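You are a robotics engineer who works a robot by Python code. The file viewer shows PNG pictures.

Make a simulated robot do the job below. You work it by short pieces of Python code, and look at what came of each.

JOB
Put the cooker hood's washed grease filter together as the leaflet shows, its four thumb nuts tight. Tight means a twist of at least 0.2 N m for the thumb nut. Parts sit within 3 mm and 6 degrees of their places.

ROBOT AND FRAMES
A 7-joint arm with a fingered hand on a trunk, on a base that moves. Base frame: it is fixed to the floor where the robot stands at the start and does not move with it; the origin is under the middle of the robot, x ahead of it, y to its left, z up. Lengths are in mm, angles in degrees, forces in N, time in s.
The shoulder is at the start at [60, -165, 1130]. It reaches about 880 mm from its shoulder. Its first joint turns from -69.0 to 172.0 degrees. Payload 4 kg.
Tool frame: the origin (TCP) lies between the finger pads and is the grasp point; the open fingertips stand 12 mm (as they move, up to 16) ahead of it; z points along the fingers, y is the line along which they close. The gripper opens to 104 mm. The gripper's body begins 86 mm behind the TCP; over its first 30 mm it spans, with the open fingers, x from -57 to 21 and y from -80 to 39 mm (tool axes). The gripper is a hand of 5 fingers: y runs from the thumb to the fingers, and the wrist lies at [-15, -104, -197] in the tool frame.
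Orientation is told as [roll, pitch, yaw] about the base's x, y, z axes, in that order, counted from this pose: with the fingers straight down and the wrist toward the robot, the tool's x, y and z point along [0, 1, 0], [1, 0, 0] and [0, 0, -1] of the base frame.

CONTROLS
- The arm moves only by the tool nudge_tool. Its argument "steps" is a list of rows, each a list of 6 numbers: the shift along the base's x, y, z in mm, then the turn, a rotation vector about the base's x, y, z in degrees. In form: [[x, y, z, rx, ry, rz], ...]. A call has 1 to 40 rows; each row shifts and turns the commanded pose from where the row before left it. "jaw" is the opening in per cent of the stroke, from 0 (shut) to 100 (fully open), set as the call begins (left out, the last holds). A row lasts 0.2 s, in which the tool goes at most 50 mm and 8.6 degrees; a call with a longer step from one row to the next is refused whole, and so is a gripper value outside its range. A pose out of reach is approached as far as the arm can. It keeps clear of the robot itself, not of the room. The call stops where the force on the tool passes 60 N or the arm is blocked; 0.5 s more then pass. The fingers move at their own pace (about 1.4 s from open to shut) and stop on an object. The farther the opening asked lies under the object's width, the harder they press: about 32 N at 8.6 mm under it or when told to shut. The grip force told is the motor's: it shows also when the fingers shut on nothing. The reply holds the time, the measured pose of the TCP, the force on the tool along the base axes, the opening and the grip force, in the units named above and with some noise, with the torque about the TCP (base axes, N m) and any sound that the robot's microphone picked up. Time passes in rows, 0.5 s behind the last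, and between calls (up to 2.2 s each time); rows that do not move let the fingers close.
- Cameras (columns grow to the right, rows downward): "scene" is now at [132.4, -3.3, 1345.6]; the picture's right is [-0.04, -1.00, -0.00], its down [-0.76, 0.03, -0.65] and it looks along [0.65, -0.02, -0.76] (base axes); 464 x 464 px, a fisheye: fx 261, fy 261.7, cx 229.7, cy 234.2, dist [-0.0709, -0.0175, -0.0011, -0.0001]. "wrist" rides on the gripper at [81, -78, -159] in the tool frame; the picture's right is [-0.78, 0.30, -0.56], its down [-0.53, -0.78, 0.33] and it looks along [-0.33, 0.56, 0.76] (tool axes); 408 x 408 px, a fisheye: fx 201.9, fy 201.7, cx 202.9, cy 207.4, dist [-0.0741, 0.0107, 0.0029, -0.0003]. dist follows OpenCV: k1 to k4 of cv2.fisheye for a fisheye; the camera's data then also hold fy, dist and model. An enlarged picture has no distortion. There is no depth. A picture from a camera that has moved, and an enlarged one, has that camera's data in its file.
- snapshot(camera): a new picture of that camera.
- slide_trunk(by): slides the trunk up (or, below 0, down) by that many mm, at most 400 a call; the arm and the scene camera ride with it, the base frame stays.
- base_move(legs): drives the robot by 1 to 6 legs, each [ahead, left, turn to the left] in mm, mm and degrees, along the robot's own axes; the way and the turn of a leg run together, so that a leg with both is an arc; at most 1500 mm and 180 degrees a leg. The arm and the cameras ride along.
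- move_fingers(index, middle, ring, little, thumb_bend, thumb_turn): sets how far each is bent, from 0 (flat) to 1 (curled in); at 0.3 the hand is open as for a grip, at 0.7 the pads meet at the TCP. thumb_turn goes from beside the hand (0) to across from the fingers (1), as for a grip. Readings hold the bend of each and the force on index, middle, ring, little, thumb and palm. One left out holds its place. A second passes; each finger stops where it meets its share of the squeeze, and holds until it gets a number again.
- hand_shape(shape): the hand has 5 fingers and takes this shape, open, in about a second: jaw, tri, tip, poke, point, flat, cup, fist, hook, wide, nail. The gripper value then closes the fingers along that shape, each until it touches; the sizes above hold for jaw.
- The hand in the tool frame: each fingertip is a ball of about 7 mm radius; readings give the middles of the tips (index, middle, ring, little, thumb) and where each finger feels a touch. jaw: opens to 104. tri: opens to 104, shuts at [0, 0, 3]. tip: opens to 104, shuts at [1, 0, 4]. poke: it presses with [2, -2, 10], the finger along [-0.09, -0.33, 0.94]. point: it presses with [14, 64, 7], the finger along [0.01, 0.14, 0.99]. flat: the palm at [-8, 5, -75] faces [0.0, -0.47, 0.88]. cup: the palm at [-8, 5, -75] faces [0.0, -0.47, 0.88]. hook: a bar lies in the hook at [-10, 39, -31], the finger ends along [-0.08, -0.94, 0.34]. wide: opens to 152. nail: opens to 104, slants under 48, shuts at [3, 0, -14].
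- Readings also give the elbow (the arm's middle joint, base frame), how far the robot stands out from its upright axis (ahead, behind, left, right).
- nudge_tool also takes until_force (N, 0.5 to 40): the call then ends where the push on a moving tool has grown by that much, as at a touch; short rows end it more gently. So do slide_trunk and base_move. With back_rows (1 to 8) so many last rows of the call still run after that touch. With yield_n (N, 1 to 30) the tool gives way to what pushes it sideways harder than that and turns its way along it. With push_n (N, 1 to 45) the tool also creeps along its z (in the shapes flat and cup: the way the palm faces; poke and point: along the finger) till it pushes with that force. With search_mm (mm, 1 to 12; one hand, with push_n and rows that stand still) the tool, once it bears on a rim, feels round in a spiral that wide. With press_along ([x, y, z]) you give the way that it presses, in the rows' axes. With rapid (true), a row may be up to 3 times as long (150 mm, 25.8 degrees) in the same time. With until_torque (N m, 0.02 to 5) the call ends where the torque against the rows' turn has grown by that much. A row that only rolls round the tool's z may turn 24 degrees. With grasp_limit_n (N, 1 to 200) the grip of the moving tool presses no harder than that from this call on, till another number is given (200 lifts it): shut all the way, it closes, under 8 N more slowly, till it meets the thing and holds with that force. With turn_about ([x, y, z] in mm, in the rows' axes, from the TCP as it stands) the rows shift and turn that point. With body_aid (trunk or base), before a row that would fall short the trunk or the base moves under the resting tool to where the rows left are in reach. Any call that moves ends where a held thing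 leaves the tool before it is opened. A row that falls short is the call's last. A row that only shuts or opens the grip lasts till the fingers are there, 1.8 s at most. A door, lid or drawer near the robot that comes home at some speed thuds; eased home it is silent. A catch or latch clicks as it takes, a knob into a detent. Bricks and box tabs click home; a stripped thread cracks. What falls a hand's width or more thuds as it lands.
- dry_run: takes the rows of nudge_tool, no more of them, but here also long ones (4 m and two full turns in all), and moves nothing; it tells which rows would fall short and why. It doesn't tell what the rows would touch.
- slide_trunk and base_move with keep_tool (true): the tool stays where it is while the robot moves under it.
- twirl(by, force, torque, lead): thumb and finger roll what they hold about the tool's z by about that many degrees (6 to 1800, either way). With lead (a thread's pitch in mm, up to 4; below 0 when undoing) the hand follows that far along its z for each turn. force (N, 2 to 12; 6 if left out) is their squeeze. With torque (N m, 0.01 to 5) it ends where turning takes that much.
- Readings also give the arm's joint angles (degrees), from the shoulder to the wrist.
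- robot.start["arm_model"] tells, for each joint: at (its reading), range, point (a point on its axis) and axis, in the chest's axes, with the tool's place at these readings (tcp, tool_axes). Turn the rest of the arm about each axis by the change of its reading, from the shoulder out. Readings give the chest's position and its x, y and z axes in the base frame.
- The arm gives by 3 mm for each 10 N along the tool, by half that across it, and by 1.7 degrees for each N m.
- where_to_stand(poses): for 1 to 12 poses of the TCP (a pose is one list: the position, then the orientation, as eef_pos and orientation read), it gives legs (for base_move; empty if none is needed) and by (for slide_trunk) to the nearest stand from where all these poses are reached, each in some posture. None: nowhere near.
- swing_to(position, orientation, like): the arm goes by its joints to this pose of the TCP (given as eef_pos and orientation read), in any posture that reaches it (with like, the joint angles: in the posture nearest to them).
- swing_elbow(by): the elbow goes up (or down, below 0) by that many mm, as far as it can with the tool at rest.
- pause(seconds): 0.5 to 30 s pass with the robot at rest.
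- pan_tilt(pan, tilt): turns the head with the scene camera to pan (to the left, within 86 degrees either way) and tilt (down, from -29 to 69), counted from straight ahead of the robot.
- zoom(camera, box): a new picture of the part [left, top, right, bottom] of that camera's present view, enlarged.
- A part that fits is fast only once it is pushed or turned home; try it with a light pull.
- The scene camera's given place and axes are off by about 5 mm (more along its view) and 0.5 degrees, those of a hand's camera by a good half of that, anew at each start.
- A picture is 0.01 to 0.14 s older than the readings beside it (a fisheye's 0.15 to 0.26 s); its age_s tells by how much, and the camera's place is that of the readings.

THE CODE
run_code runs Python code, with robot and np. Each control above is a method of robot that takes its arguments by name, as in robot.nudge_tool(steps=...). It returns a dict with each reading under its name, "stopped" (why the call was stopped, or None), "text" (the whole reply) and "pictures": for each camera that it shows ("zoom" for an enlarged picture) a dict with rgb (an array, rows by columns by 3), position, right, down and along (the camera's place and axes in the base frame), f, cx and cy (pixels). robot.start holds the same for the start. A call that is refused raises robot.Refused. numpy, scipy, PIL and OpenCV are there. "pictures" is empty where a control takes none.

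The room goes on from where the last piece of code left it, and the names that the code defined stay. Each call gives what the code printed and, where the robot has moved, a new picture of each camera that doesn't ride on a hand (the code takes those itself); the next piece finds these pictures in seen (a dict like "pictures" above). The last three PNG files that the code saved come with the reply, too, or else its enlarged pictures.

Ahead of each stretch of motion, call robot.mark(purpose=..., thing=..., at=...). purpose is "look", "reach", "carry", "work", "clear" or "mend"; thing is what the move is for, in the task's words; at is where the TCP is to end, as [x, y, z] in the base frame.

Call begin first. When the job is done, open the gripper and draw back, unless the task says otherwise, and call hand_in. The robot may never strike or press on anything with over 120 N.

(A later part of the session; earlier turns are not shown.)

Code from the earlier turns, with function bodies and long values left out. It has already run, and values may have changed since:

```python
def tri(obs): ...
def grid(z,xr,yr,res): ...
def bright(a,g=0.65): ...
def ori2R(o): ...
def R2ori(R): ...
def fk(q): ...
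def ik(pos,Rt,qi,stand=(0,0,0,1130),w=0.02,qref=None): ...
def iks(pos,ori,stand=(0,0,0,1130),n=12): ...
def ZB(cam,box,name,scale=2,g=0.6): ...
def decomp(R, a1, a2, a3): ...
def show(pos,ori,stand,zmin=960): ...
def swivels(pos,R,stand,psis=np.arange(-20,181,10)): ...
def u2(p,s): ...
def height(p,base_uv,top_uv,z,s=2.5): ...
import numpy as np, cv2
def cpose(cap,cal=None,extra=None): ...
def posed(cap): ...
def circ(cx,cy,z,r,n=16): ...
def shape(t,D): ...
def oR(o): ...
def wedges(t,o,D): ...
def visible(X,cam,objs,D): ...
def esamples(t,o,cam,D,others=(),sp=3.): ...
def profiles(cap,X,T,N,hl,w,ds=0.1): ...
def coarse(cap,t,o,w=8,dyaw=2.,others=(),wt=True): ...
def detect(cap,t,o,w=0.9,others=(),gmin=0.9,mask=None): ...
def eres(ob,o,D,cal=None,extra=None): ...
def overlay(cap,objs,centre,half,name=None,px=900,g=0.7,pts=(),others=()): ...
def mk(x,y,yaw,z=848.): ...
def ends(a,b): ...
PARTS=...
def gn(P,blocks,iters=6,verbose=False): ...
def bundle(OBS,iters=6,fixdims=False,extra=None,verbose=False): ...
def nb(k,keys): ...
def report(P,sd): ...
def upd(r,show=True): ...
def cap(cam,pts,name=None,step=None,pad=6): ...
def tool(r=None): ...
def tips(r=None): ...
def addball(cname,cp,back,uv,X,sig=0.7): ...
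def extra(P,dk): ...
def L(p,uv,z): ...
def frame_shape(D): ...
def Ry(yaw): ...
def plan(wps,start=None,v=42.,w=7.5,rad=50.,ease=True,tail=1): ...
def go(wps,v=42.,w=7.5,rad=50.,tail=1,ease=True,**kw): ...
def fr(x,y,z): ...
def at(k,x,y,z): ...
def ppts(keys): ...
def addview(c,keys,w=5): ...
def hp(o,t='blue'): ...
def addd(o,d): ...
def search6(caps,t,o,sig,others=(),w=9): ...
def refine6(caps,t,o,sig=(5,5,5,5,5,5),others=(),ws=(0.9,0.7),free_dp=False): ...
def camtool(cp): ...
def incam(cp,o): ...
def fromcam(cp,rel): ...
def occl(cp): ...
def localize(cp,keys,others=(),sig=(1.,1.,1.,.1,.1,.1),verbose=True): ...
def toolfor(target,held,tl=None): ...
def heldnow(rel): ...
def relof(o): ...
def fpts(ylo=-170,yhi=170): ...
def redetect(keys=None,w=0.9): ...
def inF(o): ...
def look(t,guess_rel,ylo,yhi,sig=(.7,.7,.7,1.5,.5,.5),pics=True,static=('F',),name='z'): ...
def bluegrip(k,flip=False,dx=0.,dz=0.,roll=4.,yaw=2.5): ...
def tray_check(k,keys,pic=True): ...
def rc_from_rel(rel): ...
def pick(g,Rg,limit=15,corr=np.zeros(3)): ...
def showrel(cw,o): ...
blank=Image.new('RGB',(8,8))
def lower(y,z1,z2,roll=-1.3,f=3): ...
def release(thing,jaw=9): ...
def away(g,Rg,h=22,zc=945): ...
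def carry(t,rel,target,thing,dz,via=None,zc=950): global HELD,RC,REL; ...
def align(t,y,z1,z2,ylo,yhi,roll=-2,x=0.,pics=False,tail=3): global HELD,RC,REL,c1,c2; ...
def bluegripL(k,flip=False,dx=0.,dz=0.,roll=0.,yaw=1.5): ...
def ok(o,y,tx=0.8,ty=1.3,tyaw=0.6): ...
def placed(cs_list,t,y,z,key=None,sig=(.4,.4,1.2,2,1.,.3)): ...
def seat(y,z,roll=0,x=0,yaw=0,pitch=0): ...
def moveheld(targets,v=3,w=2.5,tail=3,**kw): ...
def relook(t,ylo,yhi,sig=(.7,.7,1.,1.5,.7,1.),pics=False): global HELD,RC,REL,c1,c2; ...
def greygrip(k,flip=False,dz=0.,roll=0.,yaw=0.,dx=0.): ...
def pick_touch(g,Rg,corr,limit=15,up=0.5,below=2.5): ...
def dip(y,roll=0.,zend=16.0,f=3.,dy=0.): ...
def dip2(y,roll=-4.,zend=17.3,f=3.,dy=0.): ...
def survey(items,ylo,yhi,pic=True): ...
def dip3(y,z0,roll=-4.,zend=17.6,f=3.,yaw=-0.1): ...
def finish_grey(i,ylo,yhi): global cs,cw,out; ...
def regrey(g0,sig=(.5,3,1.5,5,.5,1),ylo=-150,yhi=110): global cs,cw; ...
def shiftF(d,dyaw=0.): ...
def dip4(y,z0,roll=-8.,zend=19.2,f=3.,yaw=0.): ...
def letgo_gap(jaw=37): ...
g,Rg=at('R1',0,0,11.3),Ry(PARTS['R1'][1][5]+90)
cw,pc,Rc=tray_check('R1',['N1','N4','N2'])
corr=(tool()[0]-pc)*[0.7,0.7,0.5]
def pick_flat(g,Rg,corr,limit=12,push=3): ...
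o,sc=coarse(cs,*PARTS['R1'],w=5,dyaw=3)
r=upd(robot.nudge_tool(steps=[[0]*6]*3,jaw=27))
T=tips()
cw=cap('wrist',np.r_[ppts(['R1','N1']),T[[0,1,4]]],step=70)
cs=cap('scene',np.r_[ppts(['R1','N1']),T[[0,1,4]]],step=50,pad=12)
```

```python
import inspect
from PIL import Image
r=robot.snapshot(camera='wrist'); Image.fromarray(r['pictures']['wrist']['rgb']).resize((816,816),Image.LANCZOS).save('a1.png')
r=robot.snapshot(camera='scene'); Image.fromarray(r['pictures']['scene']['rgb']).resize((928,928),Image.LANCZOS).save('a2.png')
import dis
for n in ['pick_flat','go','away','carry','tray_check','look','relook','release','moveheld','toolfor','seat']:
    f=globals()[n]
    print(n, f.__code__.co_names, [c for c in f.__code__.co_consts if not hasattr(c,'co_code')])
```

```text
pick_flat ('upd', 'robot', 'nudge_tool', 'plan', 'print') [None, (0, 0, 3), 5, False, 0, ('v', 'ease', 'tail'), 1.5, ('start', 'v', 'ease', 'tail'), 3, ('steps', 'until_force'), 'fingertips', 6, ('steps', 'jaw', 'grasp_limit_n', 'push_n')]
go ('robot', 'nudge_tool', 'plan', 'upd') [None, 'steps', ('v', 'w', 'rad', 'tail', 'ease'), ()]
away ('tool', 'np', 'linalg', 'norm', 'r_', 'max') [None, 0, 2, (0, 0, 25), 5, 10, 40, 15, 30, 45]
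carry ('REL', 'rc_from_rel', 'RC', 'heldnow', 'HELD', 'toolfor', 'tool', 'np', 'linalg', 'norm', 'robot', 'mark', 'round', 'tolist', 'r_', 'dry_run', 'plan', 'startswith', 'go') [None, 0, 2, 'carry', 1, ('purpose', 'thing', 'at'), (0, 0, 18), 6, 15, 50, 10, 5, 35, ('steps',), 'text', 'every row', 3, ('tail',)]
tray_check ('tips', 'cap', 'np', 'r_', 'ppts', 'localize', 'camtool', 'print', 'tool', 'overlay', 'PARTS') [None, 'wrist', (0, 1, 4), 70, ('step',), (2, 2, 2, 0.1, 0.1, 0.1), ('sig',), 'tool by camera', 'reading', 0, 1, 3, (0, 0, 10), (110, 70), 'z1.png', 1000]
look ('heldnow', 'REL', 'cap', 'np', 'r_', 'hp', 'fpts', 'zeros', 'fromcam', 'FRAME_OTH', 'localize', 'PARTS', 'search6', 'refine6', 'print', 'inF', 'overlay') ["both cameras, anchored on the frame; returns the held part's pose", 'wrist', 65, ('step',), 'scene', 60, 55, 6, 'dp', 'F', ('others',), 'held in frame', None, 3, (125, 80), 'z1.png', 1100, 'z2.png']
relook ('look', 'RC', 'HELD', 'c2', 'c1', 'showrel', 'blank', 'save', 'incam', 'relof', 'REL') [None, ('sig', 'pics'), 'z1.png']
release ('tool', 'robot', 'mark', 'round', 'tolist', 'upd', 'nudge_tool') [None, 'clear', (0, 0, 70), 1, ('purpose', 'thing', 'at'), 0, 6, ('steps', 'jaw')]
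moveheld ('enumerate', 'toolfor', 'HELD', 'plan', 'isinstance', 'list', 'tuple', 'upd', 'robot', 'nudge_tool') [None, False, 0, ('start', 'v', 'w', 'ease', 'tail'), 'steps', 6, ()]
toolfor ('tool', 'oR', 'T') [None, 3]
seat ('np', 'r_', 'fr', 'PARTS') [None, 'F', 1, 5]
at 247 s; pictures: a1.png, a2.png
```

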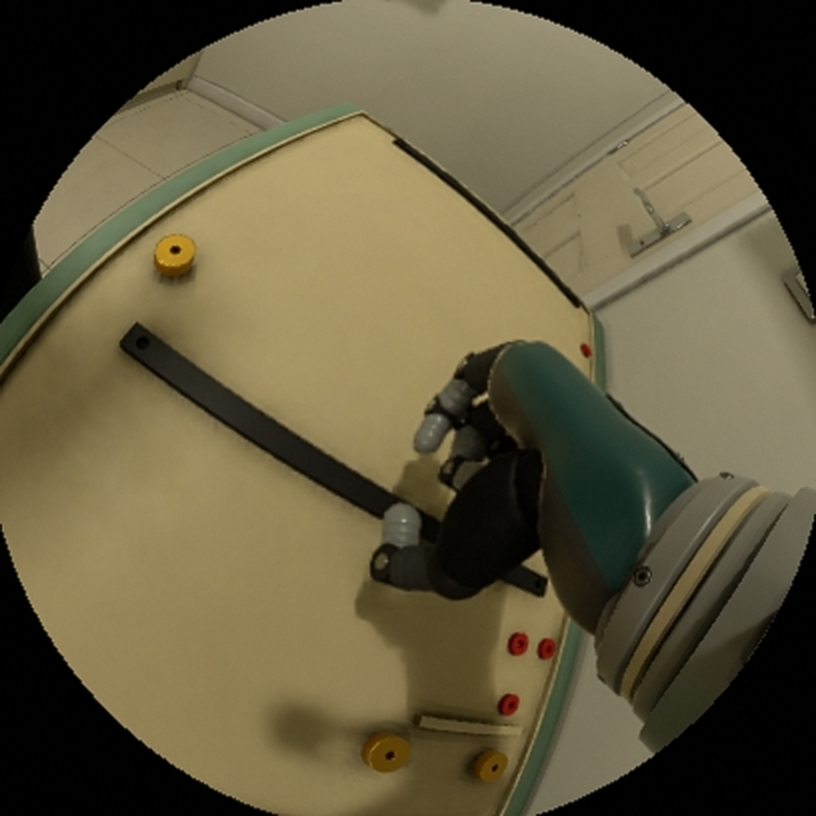

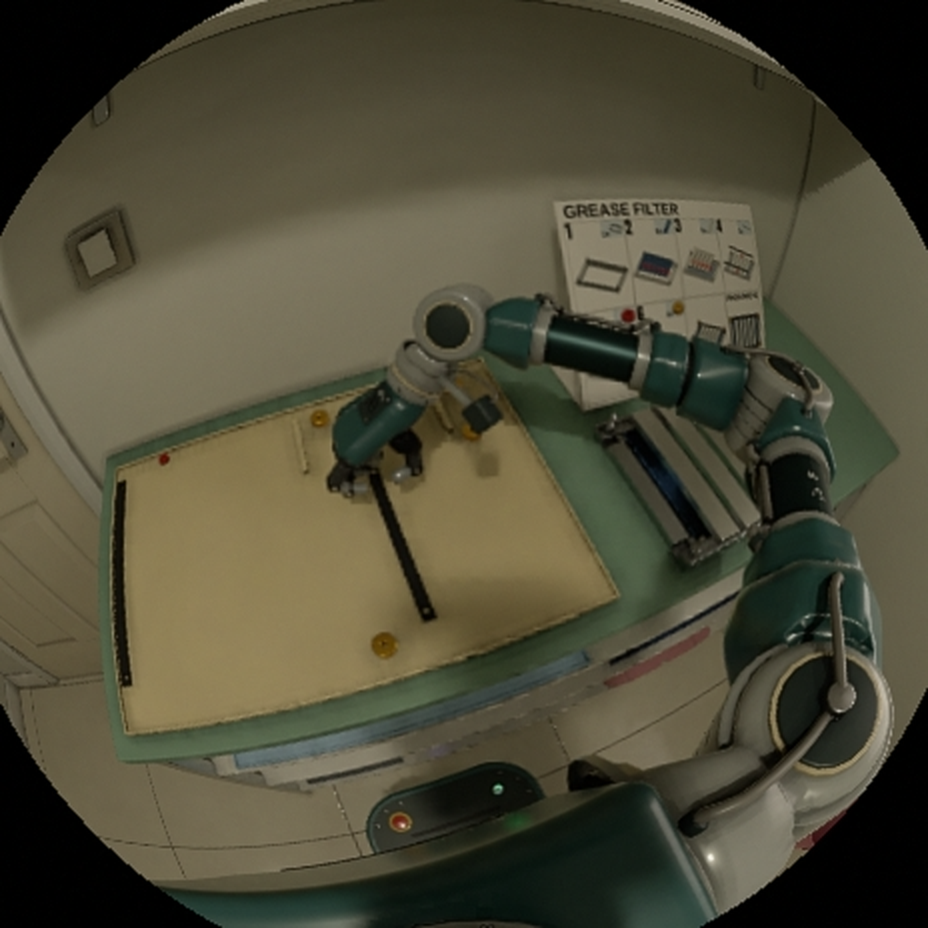

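```python
cw,pc,Rc=tray_check('R1',['R1','N1','N2','W2','W3'])
print(pc,R2ori(Rc), tips())
print(PARTS['R1'])
dis.dis(pick_flat)
```

```text
loc wrist shift [-0.44  1.67 -0.81] rot [-0.04  0.12  0.08] n 316 / 318 med 0.11
tool by camera [623.49 123.46 888.56] reading [621.4 122.8 888.6]
[623.49 123.46 888.56] [-0.14 -0.26 83.19] [[621.69 144.65 901.31]
 [630.16 117.68 935.38]
 [645.06 111.73 943.96]
 [656.41 110.65 950.16]
 [615.76 100.84 902.28]]
('bar', array([622.57, 123.08, 856.42,   0.  ,   0.  ,  -7.25]))
  3           RESUME                   0

  4           LOAD_FAST_LOAD_FAST      2 (g, corr)
              BINARY_OP                0 (+)
              BUILD_LIST               0
              LOAD_CONST               1 ((0, 0, 3))
              LIST_EXTEND              1
              BINARY_OP                0 (+)
              LOAD_FAST                1 (Rg)
              BUILD_TUPLE              2
              STORE_FAST_LOAD_FAST    80 (a, g)
              LOAD_FAST                2 (corr)
              BINARY_OP                0 (+)
              BUILD_LIST               0
              LOAD_CONST               1 ((0, 0, 3))
              LIST_EXTEND              1
              BINARY_OP               10 (-)
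              LOAD_FAST                1 (Rg)
              BUILD_TUPLE              2
              STORE_FAST               6 (b)

  5           LOAD_GLOBAL              1 (upd + NULL)
              LOAD_GLOBAL              2 (robot)
              LOAD_ATTR                5 (nudge_tool + NULL|self)
              LOAD_GLOBAL              7 (plan + NULL)
              LOAD_FAST                5 (a)
              BUILD_LIST               1
              LOAD_CONST               2 (5)
              LOAD_CONST               3 (False)
              LOAD_CONST               4 (0)
              LOAD_CONST               5 (('v', 'ease', 'tail'))
              CALL_KW                  4
              LOAD_GLOBAL              7 (plan + NULL)
              LOAD_FAST                6 (b)
              BUILD_LIST               1
              LOAD_FAST                5 (a)
              LOAD_CONST               6 (1.5)
              LOAD_CONST               3 (False)
              LOAD_CONST               4 (0)
              LOAD_CONST               7 (('start', 'v', 'ease', 'tail'))
              CALL_KW                  5
              BINARY_OP                0 (+)
              LOAD_CONST               8 (3)
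              LOAD_CONST               9 (('steps', 'until_force'))
              CALL_KW                  2
              CALL                     1
              STORE_FAST               7 (r)
              LOAD_GLOBAL              9 (print + NULL)
              LOAD_FAST                7 (r)
              LOAD_CONST              10 ('fingertips')
              BINARY_SUBSCR
              CALL                     1
              POP_TOP

  6           LOAD_GLOBAL              1 (upd + NULL)
              LOAD_GLOBAL              2 (robot)
              LOAD_ATTR                5 (nudge_tool + NULL|self)
              LOAD_CONST               4 (0)
              BUILD_LIST               1
              LOAD_CONST              11 (6)
              BINARY_OP                5 (*)
              BUILD_LIST               1
              LOAD_CONST               8 (3)
              BINARY_OP                5 (*)
              LOAD_CONST               4 (0)
              LOAD_FAST_LOAD_FAST     52 (limit, push)
              LOAD_CONST              12 (('steps', 'jaw', 'grasp_limit_n', 'push_n'))
              CALL_KW                  4
              CALL                     1
              STORE_FAST               7 (r)
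              LOAD_GLOBAL              9 (print + NULL)
              LOAD_FAST                7 (r)
              LOAD_CONST              10 ('fingertips')
              BINARY_SUBSCR
              CALL                     1
              POP_TOP
              RETURN_CONST             0 (None)
at 247 s; pictures: z1.png
```

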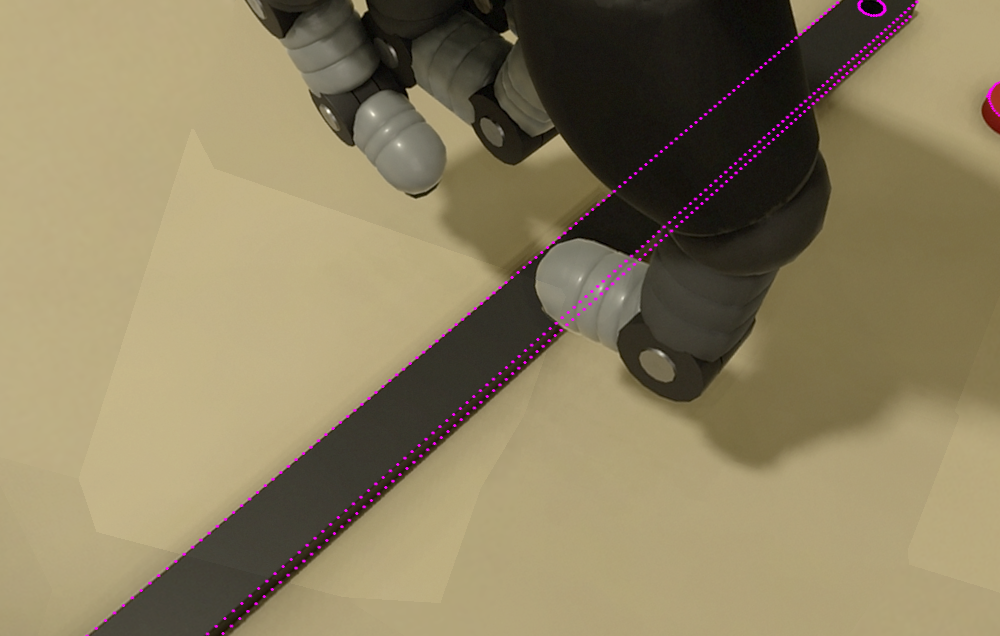

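```python
robot.mark(purpose='reach',thing='first black bar',at=[621.2,122.5,850.0])
p,Rg=tool()
Rg=Ry(82.9)
a=(np.array([621.0,122.5,858.0]),Rg); b=(np.array([621.0,122.5,843.0]),Rg)
rows=plan([a],v=5,ease=False,tail=0)+plan([b],start=a,v=1.5,ease=False,tail=0)
print(len(rows))
r=upd(robot.nudge_tool(steps=rows,until_force=3))
print(r['text'])
ZB('wrist',[140,170,280,310],'z1.png',1)
```

```text
18
t 250.7 stop: stopped in row 17: the force on the tool changed by as much as was asked; the commanded pose now lies on the row's line, as far along as the tool got | pos [623.2, 122.5, 848.3] [-0.1, 0.1, 83.0] F [-0.2, 0.1, 0.3] T [-0.01, -0.02, -0.03] gap 28.9 0.0 ff [0.3, 0.1, 0.1, 0.0, 0.0, 0.1] q [ 66.  49. -77. 100. 100. -60. -48.]
    {"joints allow a turn about the tool's z of": [190.0, -150.0], 'stopped in row 17': "the force on the tool changed by as much as was asked; the commanded pose now lies on the row's line, as far along as the tool got"}
t: 250.7
eef_pos: [623.2, 122.5, 848.3]
orientation: [-0.1, 0.1, 83.0]
contact_force: [-0.2, 0.1, 0.3]
ft_torque: [-0.01, -0.02, -0.03]
finger_gap: 28.9
finger_force: 0.0
shape: nail
bend: [0.71, 0.93, 0.95, 0.96, 0.5, 1.0]
finger forces: [0.3, 0.1, 0.1, 0.0, 0.0, 0.1]
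fingertips: [[2.3, 20.8, -14.8], [-9.3, -3.8, -46.8], [-24.8, -7.9, -55.4], [-36.2, -7.6, -61.6], [2.1, -22.1, -15.2]]
joint angles: [65.5, 48.8, -77.3, 99.8, 99.9, -59.8, -48.5]
elbow: [375.2, -183.0, 1073.3]
joints allow a turn about the tool's z of: [190.0, -150.0]
trunk travel left (down, up): [-661.0, 249.0]
robot x, y, heading: [145.2, 254.4, -7.0]
stands out: [557.0, 240.0, 240.0, 484.0]
chest position: [151.3, 253.9, 1165.6]
chest axes: [[0.9923, -0.1237, -0.0025], [0.1237, 0.9923, 0.0027], [0.0022, -0.003, 1.0]]
head pan, tilt: [-21.9, 51.9]
stopped in row 17: the force on the tool changed by as much as was asked; the commanded pose now lies on the row's line, as far along as the tool got
at 251 s; pictures: scene, z1.png
```

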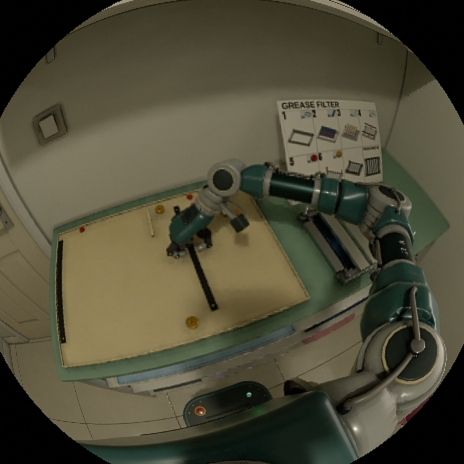

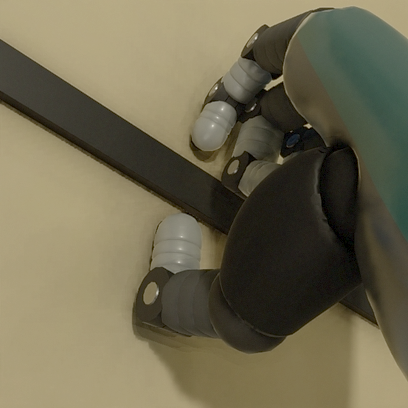

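```python
r=upd(robot.nudge_tool(steps=[[0]*6]*3,jaw=0,grasp_limit_n=6,push_n=3))
print(r['fingertips'], r.get('touch'))
ZB('wrist',[140,170,280,310],'z1.png',2)
```

```text
t 252.8 stop: None | pos [622.7, 122.4, 847.4] [-0.2, 0.1, 82.9] F [0.0, 0.0, 2.8] T [0.02, 0.03, 0.0] gap 11.1 5.6 ff [6.3, 0.0, 0.0, 0.1, 6.5, 0.1] q [ 66.  49. -77. 100. 100. -60. -48.]
    {'mean force': [-0.14, -0.11, 3.06], 'touch': [[1.2, 7.7, -10.7], None, None, None, [0.9, -9.2, -9.2]], "joints allow a turn about the tool's z of": [190.0, -150.0]}
[[2.8, 11.7, -14.6], [-8.6, -3.7, -56.6], [-24.1, -6.9, -62.6], [-36.0, -7.8, -69.1], [2.9, -14.4, -15.5]] [[1.2, 7.7, -10.7], None, None, None, [0.9, -9.2, -9.2]]
at 253 s; pictures: scene, z1.png
```

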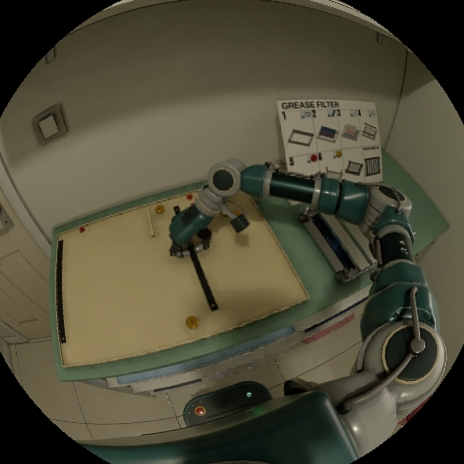

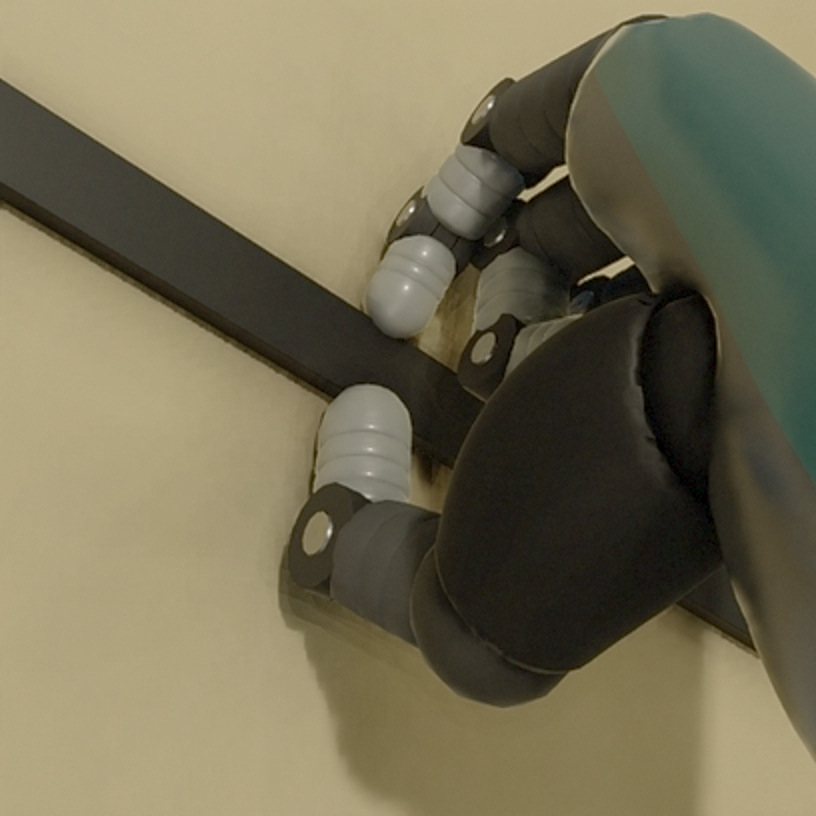

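```python
robot.mark(purpose='carry',thing='first black bar',at=[622.7,122.4,880])
r=upd(robot.nudge_tool(steps=[[0,0,4,0,0,0],[0,0,8,0,0,0],[0,0,8,0,0,0],[0,0,8,0,0,0],[0,0,4,0,0,0]]+[[0]*6]*3))
print(r['fingertips'], r.get('touch'))
ZB('wrist',[40,120,320,330],'z1.png',2)
ZB('scene',[140,180,260,330],'z2.png',2)
```

```text
t 254.5 stop: None | pos [621.9, 121.3, 880.0] [-0.1, 0.1, 83.0] F [0.0, 0.9, -0.5] T [-0.02, 0.0, 0.03] gap 10.2 6.4 ff [4.0, 0.1, 0.0, 0.0, 4.4, 0.1] q [ 68.  50. -76. 102. 101. -63. -46.]
    {'mean force': [-0.14, 0.07, -0.89], 'touch': [[-0.1, 5.8, -9.1], None, None, None, [-0.6, -10.3, -7.3]], "joints allow a turn about the tool's z of": [180.0, -150.0]}
[[3.1, 10.8, -13.9], [-8.9, -2.0, -58.8], [-24.6, -5.0, -64.6], [-37.2, -6.1, -70.8], [1.7, -14.9, -15.1]] [[-0.1, 5.8, -9.1], None, None, None, [-0.6, -10.3, -7.3]]
at 255 s; pictures: scene, z1.png, z2.png
```

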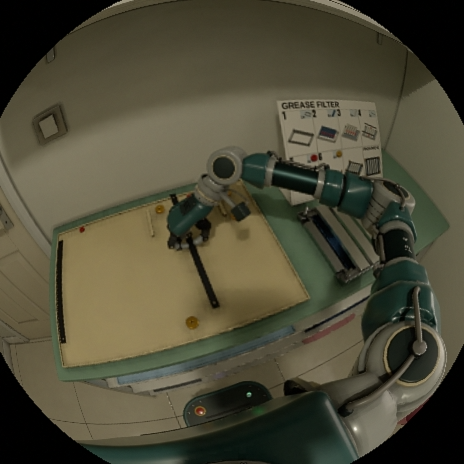

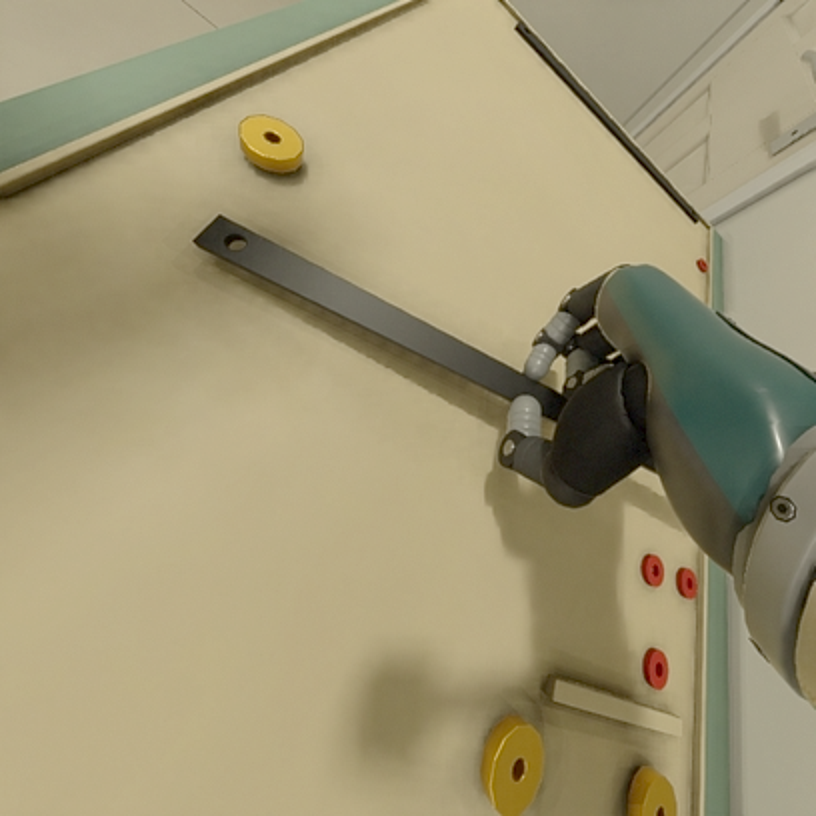

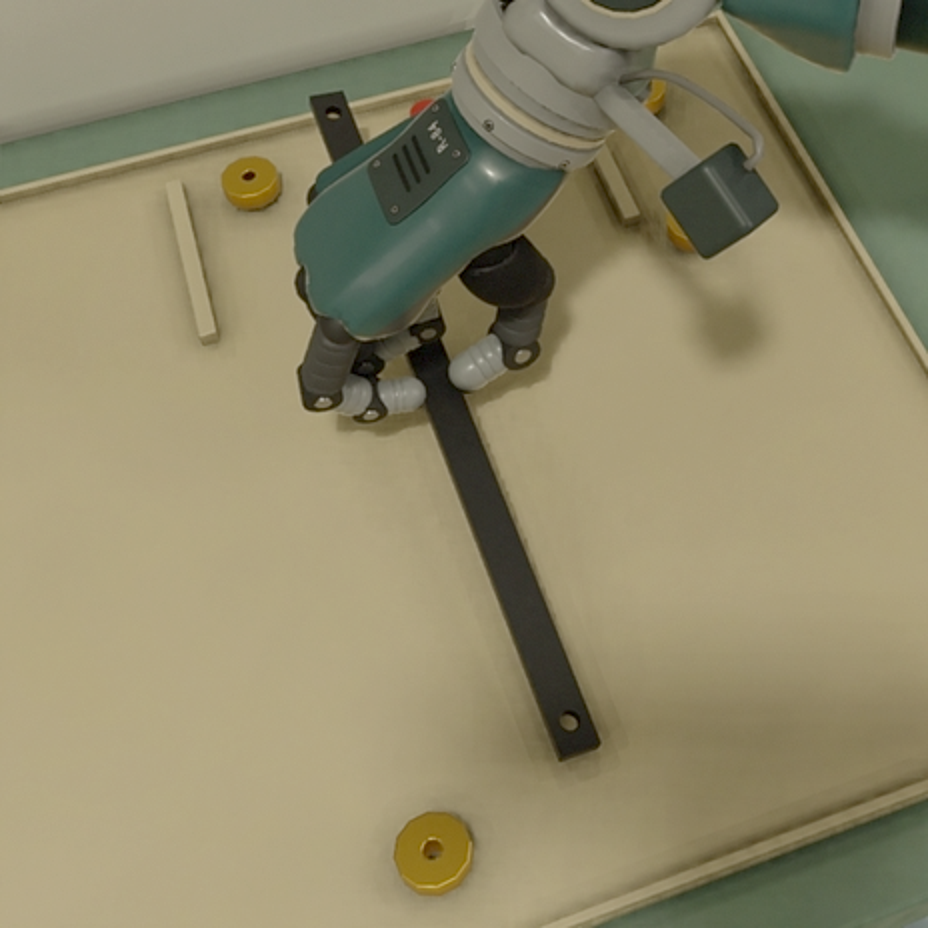

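```python
o0=np.array([622,121,886,0,0,-7.3])
bp=hp(o0,'bar'); print(np.round(bp.min(0)),np.round(bp.max(0)))
o1=o0.copy(); o1[4]=-10; o2=o0.copy(); o2[4]=3
pts=np.r_[hp(o1,'bar'),hp(o2,'bar'),ppts(['N1','N2','N4','W2','W3'])]
cs=cap('scene',pts,step=55); cw=cap('wrist',np.r_[hp(o1,'bar'),hp(o2,'bar'),ppts(['N1','N2','W2','W3'])],step=70)
localize(cs,['N1','N4'],sig=(1,1,1,.1,.1,.1)); localize(cw,['N1','N2','W2','W3'],sig=(2,2,2,.1,.1,.1))
overlay(cs,[('bar',o0)],o0[:3],(120,150),'z1.png',900)
overlay(cw,[('bar',o0)],o0[:3]+[-80,10,0],(130,90),'z2.png',900)
```

```text
[461.  93. 886.] [783. 149. 891.]
loc scene shift [-0.16  0.12 -0.06] rot [-0.    0.01  0.03] n 81 / 81 med 0.14
loc wrist shift [0.58 1.34 0.07] rot [-0.01  0.01 -0.05] n 135 / 135 med 0.12
at 255 s; pictures: z1.png, z2.png
```

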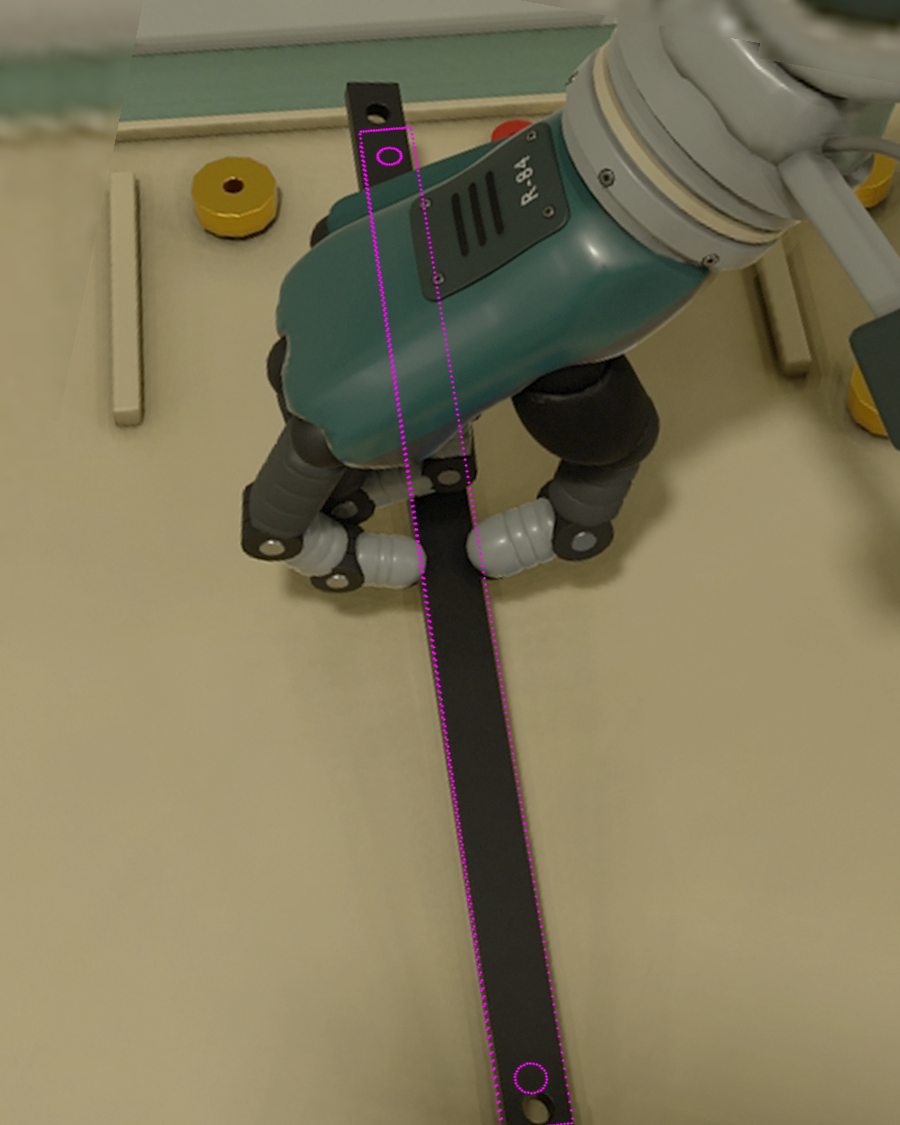

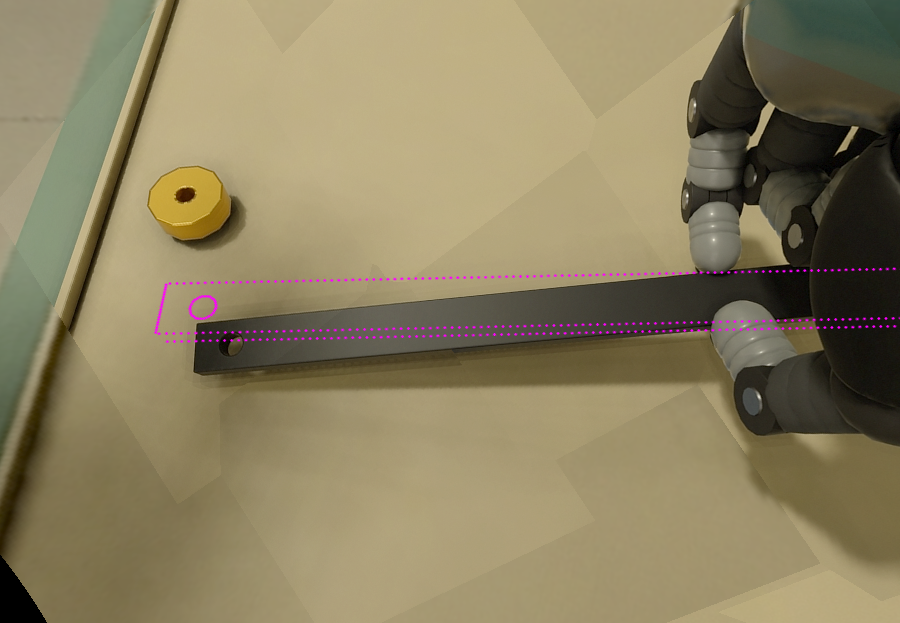

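```python
p,Rt=tool()
hole_w=None
best=None
o=np.array([622,121,886,0,-7.5,-6.5])
res=search6([cs,cw],'bar',o,(2,2,3,4,2,1),w=14)
print(res)
o=res if isinstance(res,np.ndarray) else res[0]
res=refine6([cs,cw],'bar',o)
print(res)
o=res if isinstance(res,np.ndarray) else res[0]
overlay(cs,[('bar',o)],o[:3],(120,160),'z1.png',800)
overlay(cw,[('bar',o)],o[:3]+[-80,10,0],(130,90),'z2.png',900)
```

```text
(array([622.63, 122.16, 885.56,   6.61,  -7.68,  -6.19]), np.float64(0.8368415621203195))
(array([622.61, 122.24, 885.39,   7.67,  -7.64,  -6.21]), array([0.09, 0.08, 0.13, 0.84, 0.06, 0.04]), [(91, 164, 0.05), (76, 159, 0.09)])
at 255 s; pictures: z1.png, z2.png
```

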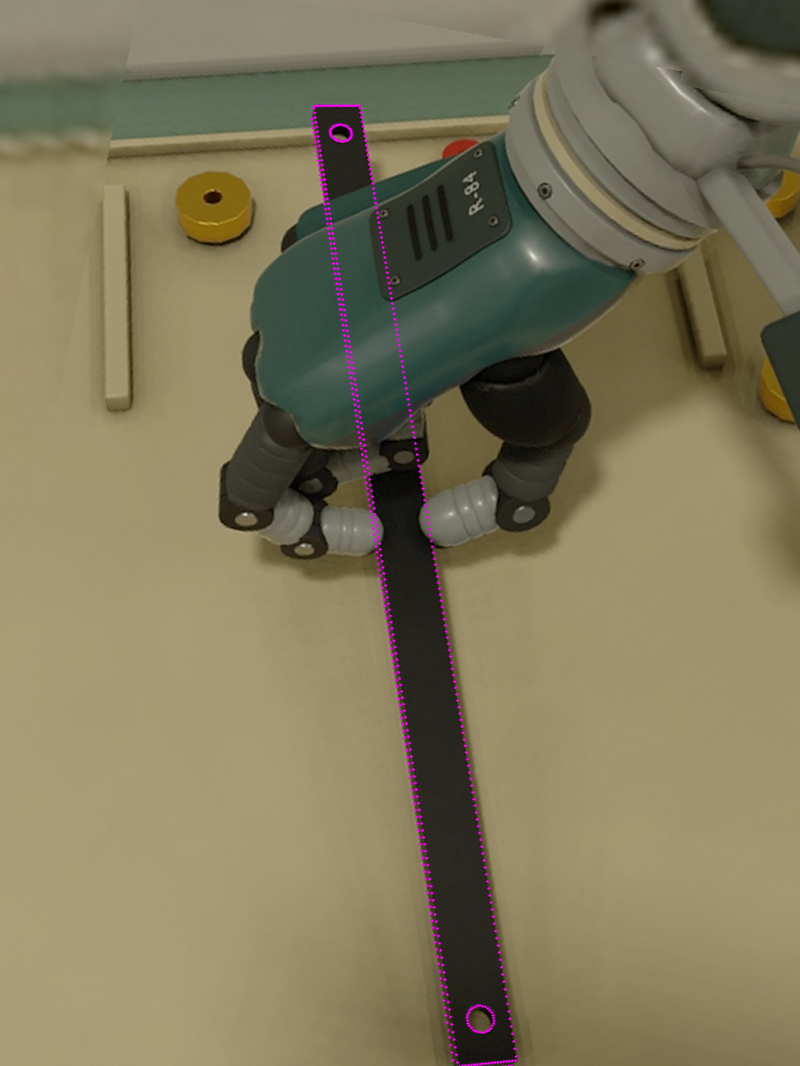

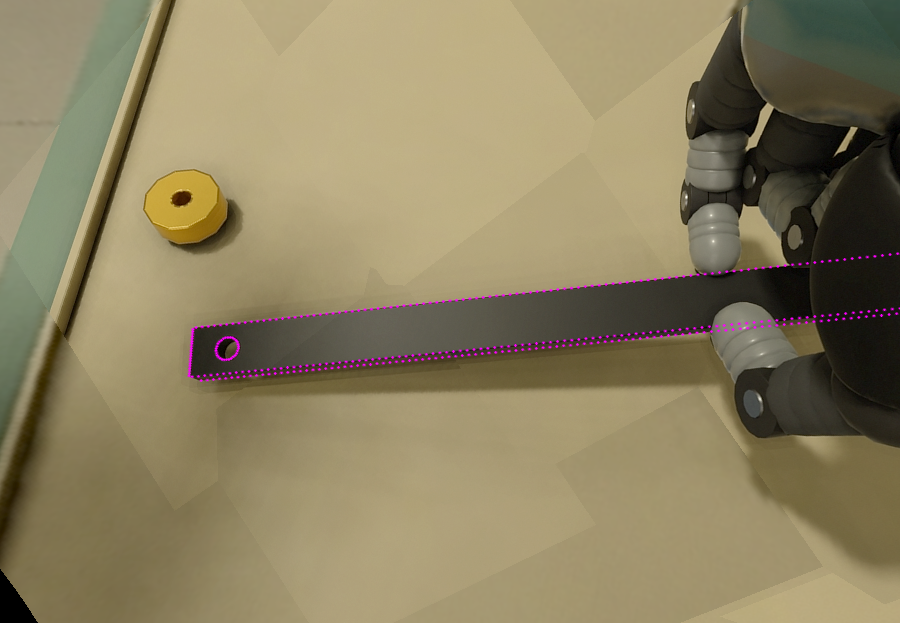

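```python
oR1=o.copy()
print(camtool(cw)[0], tool()[0])
ZB('scene',[183,231,209,257],'z1.png',2,g=0.45)
ZB('wrist',[175,195,225,245],'z2.png',2,g=0.45)
```

```text
[622.75 123.2  878.99] [621.9 121.3 880. ]
at 255 s; pictures: z1.png, z2.png
```

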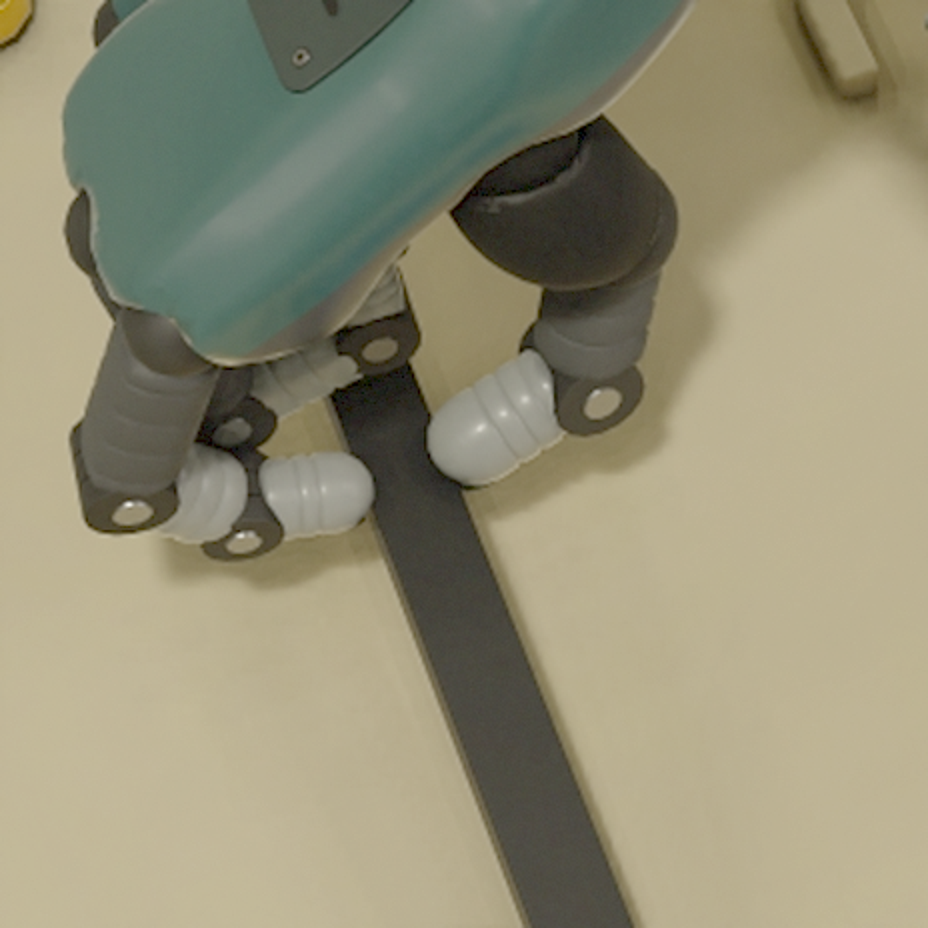

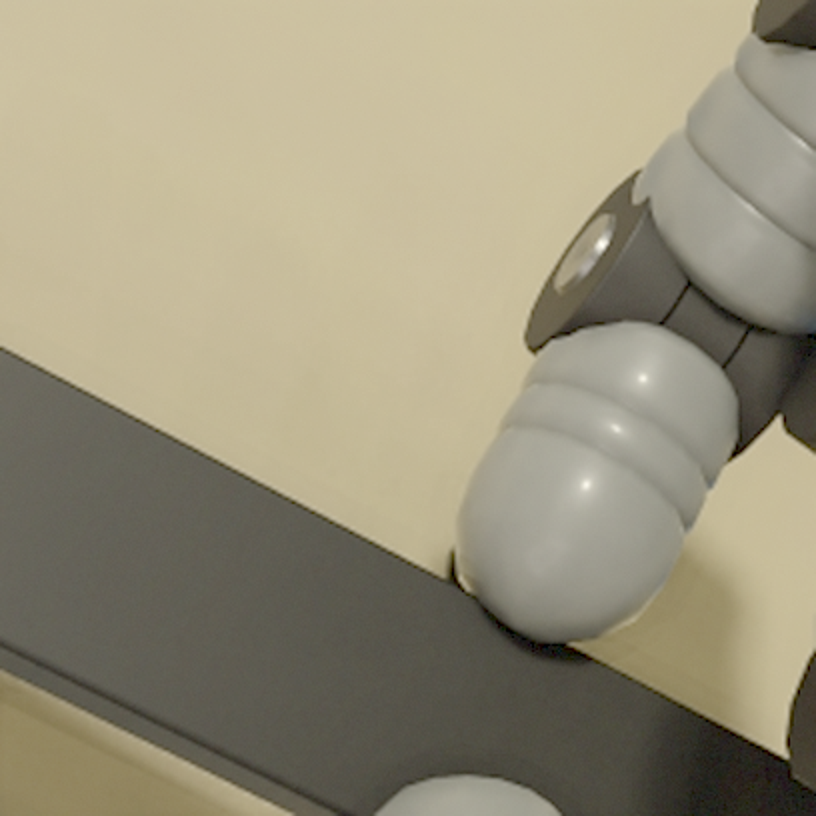

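```python
HELD=oR1.copy(); REL=relof(HELD); RC=incam(cw,HELD)
print(REL, RC)
tg=seat(0,54.6+22,x=102.35,yaw=-90); print(tg)
pT,RT=toolfor(tg,HELD); print(pT,R2ori(RT))
h1=np.array([612,110,935,0,0,-18.]); h2=np.array([575,10,955,0,0,-72.]); h3=np.array([562,-130,955,0,0,-97.4]); h4=np.r_[tg[:2]+[3,30],950,0,0,-97.4]
wps=[toolfor(h,HELD)+(rr,) for h,rr in((h1,25),(h2,50),(h3,50),(h4,20))]+[(pT,RT)]
rows=plan(wps,v=30,w=5,tail=3); print(len(rows))
print(robot.dry_run(steps=rows)['text'])
for z in(54.6+22,28.4):
    pp,RR=toolfor(seat(0,z,x=102.35,yaw=-90),HELD)
    print(show(pp,R2ori(RR),(145,254,-7)))
```

```text
(array([-0.6 ,  1.01, -5.4 ]), array([[-0.99,  0.03,  0.13],
       [ 0.01,  0.99, -0.14],
       [-0.13, -0.13, -0.98]])) (array([  1.58,  34.13, 188.67]), array([[ 0.85,  0.34,  0.41],
       [ 0.47, -0.83, -0.29],
       [ 0.24,  0.44, -0.87]]))
[ 554.11 -334.09  928.6     0.      0.    -97.39]
[ 552.59 -332.57  923.51] [ 7.43  7.87 -8.16]
31
every row is in reach
fingertips at the last pose, as now bent (base frame): [[566.0, -332.0, 935.0], [557.0, -349.0, 979.0], [552.0, -365.0, 983.0], [550.0, -377.0, 988.0], [540.0, -330.0, 939.0]]
Traceback (most recent call last):
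  File "code113", line 11, in <module>
    print(show(pp,R2ori(RR),(145,254,-7)))
          ~~~~^^^^^^^^^^^^^^^^^^^^^^^^^^^
  File "code10", line 39, in show
    d,o=swivels(pos,ori2R(ori),stand)
        ~~~~~~~^^^^^^^^^^^^^^^^^^^^^^
  File "code11", line 4, in swivels
    Rb=Rot.from_euler('z',stand[2],degrees=True).as_matrix(); c=np.array([stand[0],stand[1],stand[3]],float)
                                                                                            ~~~~~^^^
IndexError: tuple index out of range
at 255 s; pictures: scene
```

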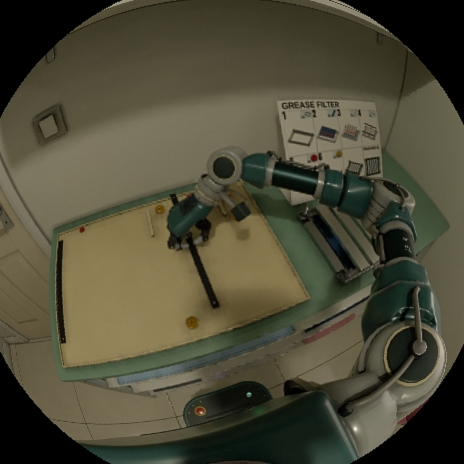

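```python
for z in(54.6+22,28.4):
    pp,RR=toolfor(seat(0,z,x=102.35,yaw=-90),HELD)
    print(show(pp,R2ori(RR),(145,254,-7,1166)))
rows2=plan(wps+[(pp,RR)],v=30,w=5,tail=0); print(robot.dry_run(steps=rows2)['text'])
blank.save('z1.png')
```

```text
[ 552.59 -332.57  923.51] [ 7.43  7.87 -8.16] d=531
     -20 [  45.   25.   50.   80.    7. -114.  -46.] 1 [ 383. -102.  963.]
     20 [  26.   45.   29.   80.   46. -102.  -21.] 13 [ 270. -175.  963.]
     40 [ 18.  56.  20.  80.  62. -91. -14.] 24 [ 222. -210.  997.]
     60 [ 11.  68.  10.  80.  76. -79.  -9.] 36 [ 187. -236. 1049.]
     80 [  8.  81.  -3.  80.  91. -66.  -7.] 49 [ 170. -253. 1113.]
     180 [ 137.   39.  146.   80. -135.  -38.  -80.] 1 [ 341. -161. 1343.]
None
[ 552.59 -332.57  875.31] [ 7.43  7.87 -8.16] d=537
     40 [ 14.  53.  20.  78.  59. -87. -17.] 28 [ 216. -197.  976.]
     60 [  8.  64.  10.  78.  74. -75. -11.] 40 [ 185. -227. 1027.]
     80 [  6.  77.  -4.  78.  88. -62.  -9.] 53 [ 171. -248. 1089.]
     100 [ 68.  87. -81.  78. 105. -49. -11.] 59 [ 177. -257. 1155.]
None
every row is in reach
fingertips at the last pose, as now bent (base frame): [[566.0, -333.0, 886.0], [557.0, -349.0, 931.0], [552.0, -366.0, 935.0], [550.0, -378.0, 939.0], [540.0, -330.0, 891.0]]
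at 255 s; pictures: scene, z1.png
```

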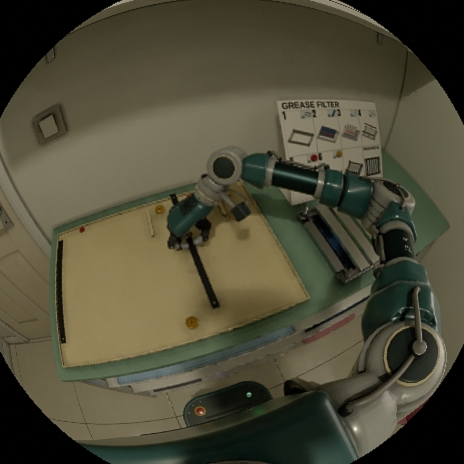

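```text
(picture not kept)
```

```python
tg=seat(0,54.6+35,x=102.35,yaw=-90)
pT,RT=toolfor(tg,HELD)
h3=np.array([562,-130,958,0,0,-97.4]); h4=np.r_[tg[:2]+[5,45],956,0,0,-97.4]
wps=[toolfor(h,HELD)+(rr,) for h,rr in((h1,25),(h2,50),(h3,50),(h4,25))]+[(pT,RT)]
robot.mark(purpose='carry',thing='first black bar',at=np.round(toolfor(seat(0,28.4,x=102.35,yaw=-90),HELD)[0],1).tolist())
r=go(wps,v=30,w=5,tail=3)
print(r['fingertips'],r.get('touch'))
ZB('wrist',[20,90,340,330],'z1.png',2)
ZB('scene',[270,160,420,310],'z2.png',2)
```

```text
t 260.8 stop: None | pos [553.1, -332.9, 935.7] [7.1, 8.1, -8.4] F [-0.4, 0.8, -0.5] T [-0.05, 0.0, 0.03] gap 10.2 5.9 ff [5.6, 0.1, 0.0, 0.0, 5.7, 0.1] q [ 67.  89. -71.  82. 100. -58.  -7.]
    {'mean force': [0.09, 0.14, -0.59], 'touch': [[0.9, 7.2, -8.6], None, None, None, [-1.4, -9.7, -7.3]], "joints allow a turn about the tool's z of": [160.0, -70.0]}
[[3.1, 10.8, -13.9], [-8.9, -2.0, -58.8], [-25.0, -5.1, -66.0], [-37.2, -6.1, -70.8], [3.1, -14.0, -15.1]] [[0.9, 7.2, -8.6], None, None, None, [-1.4, -9.7, -7.3]]
at 261 s; pictures: scene, z1.png, z2.png
```

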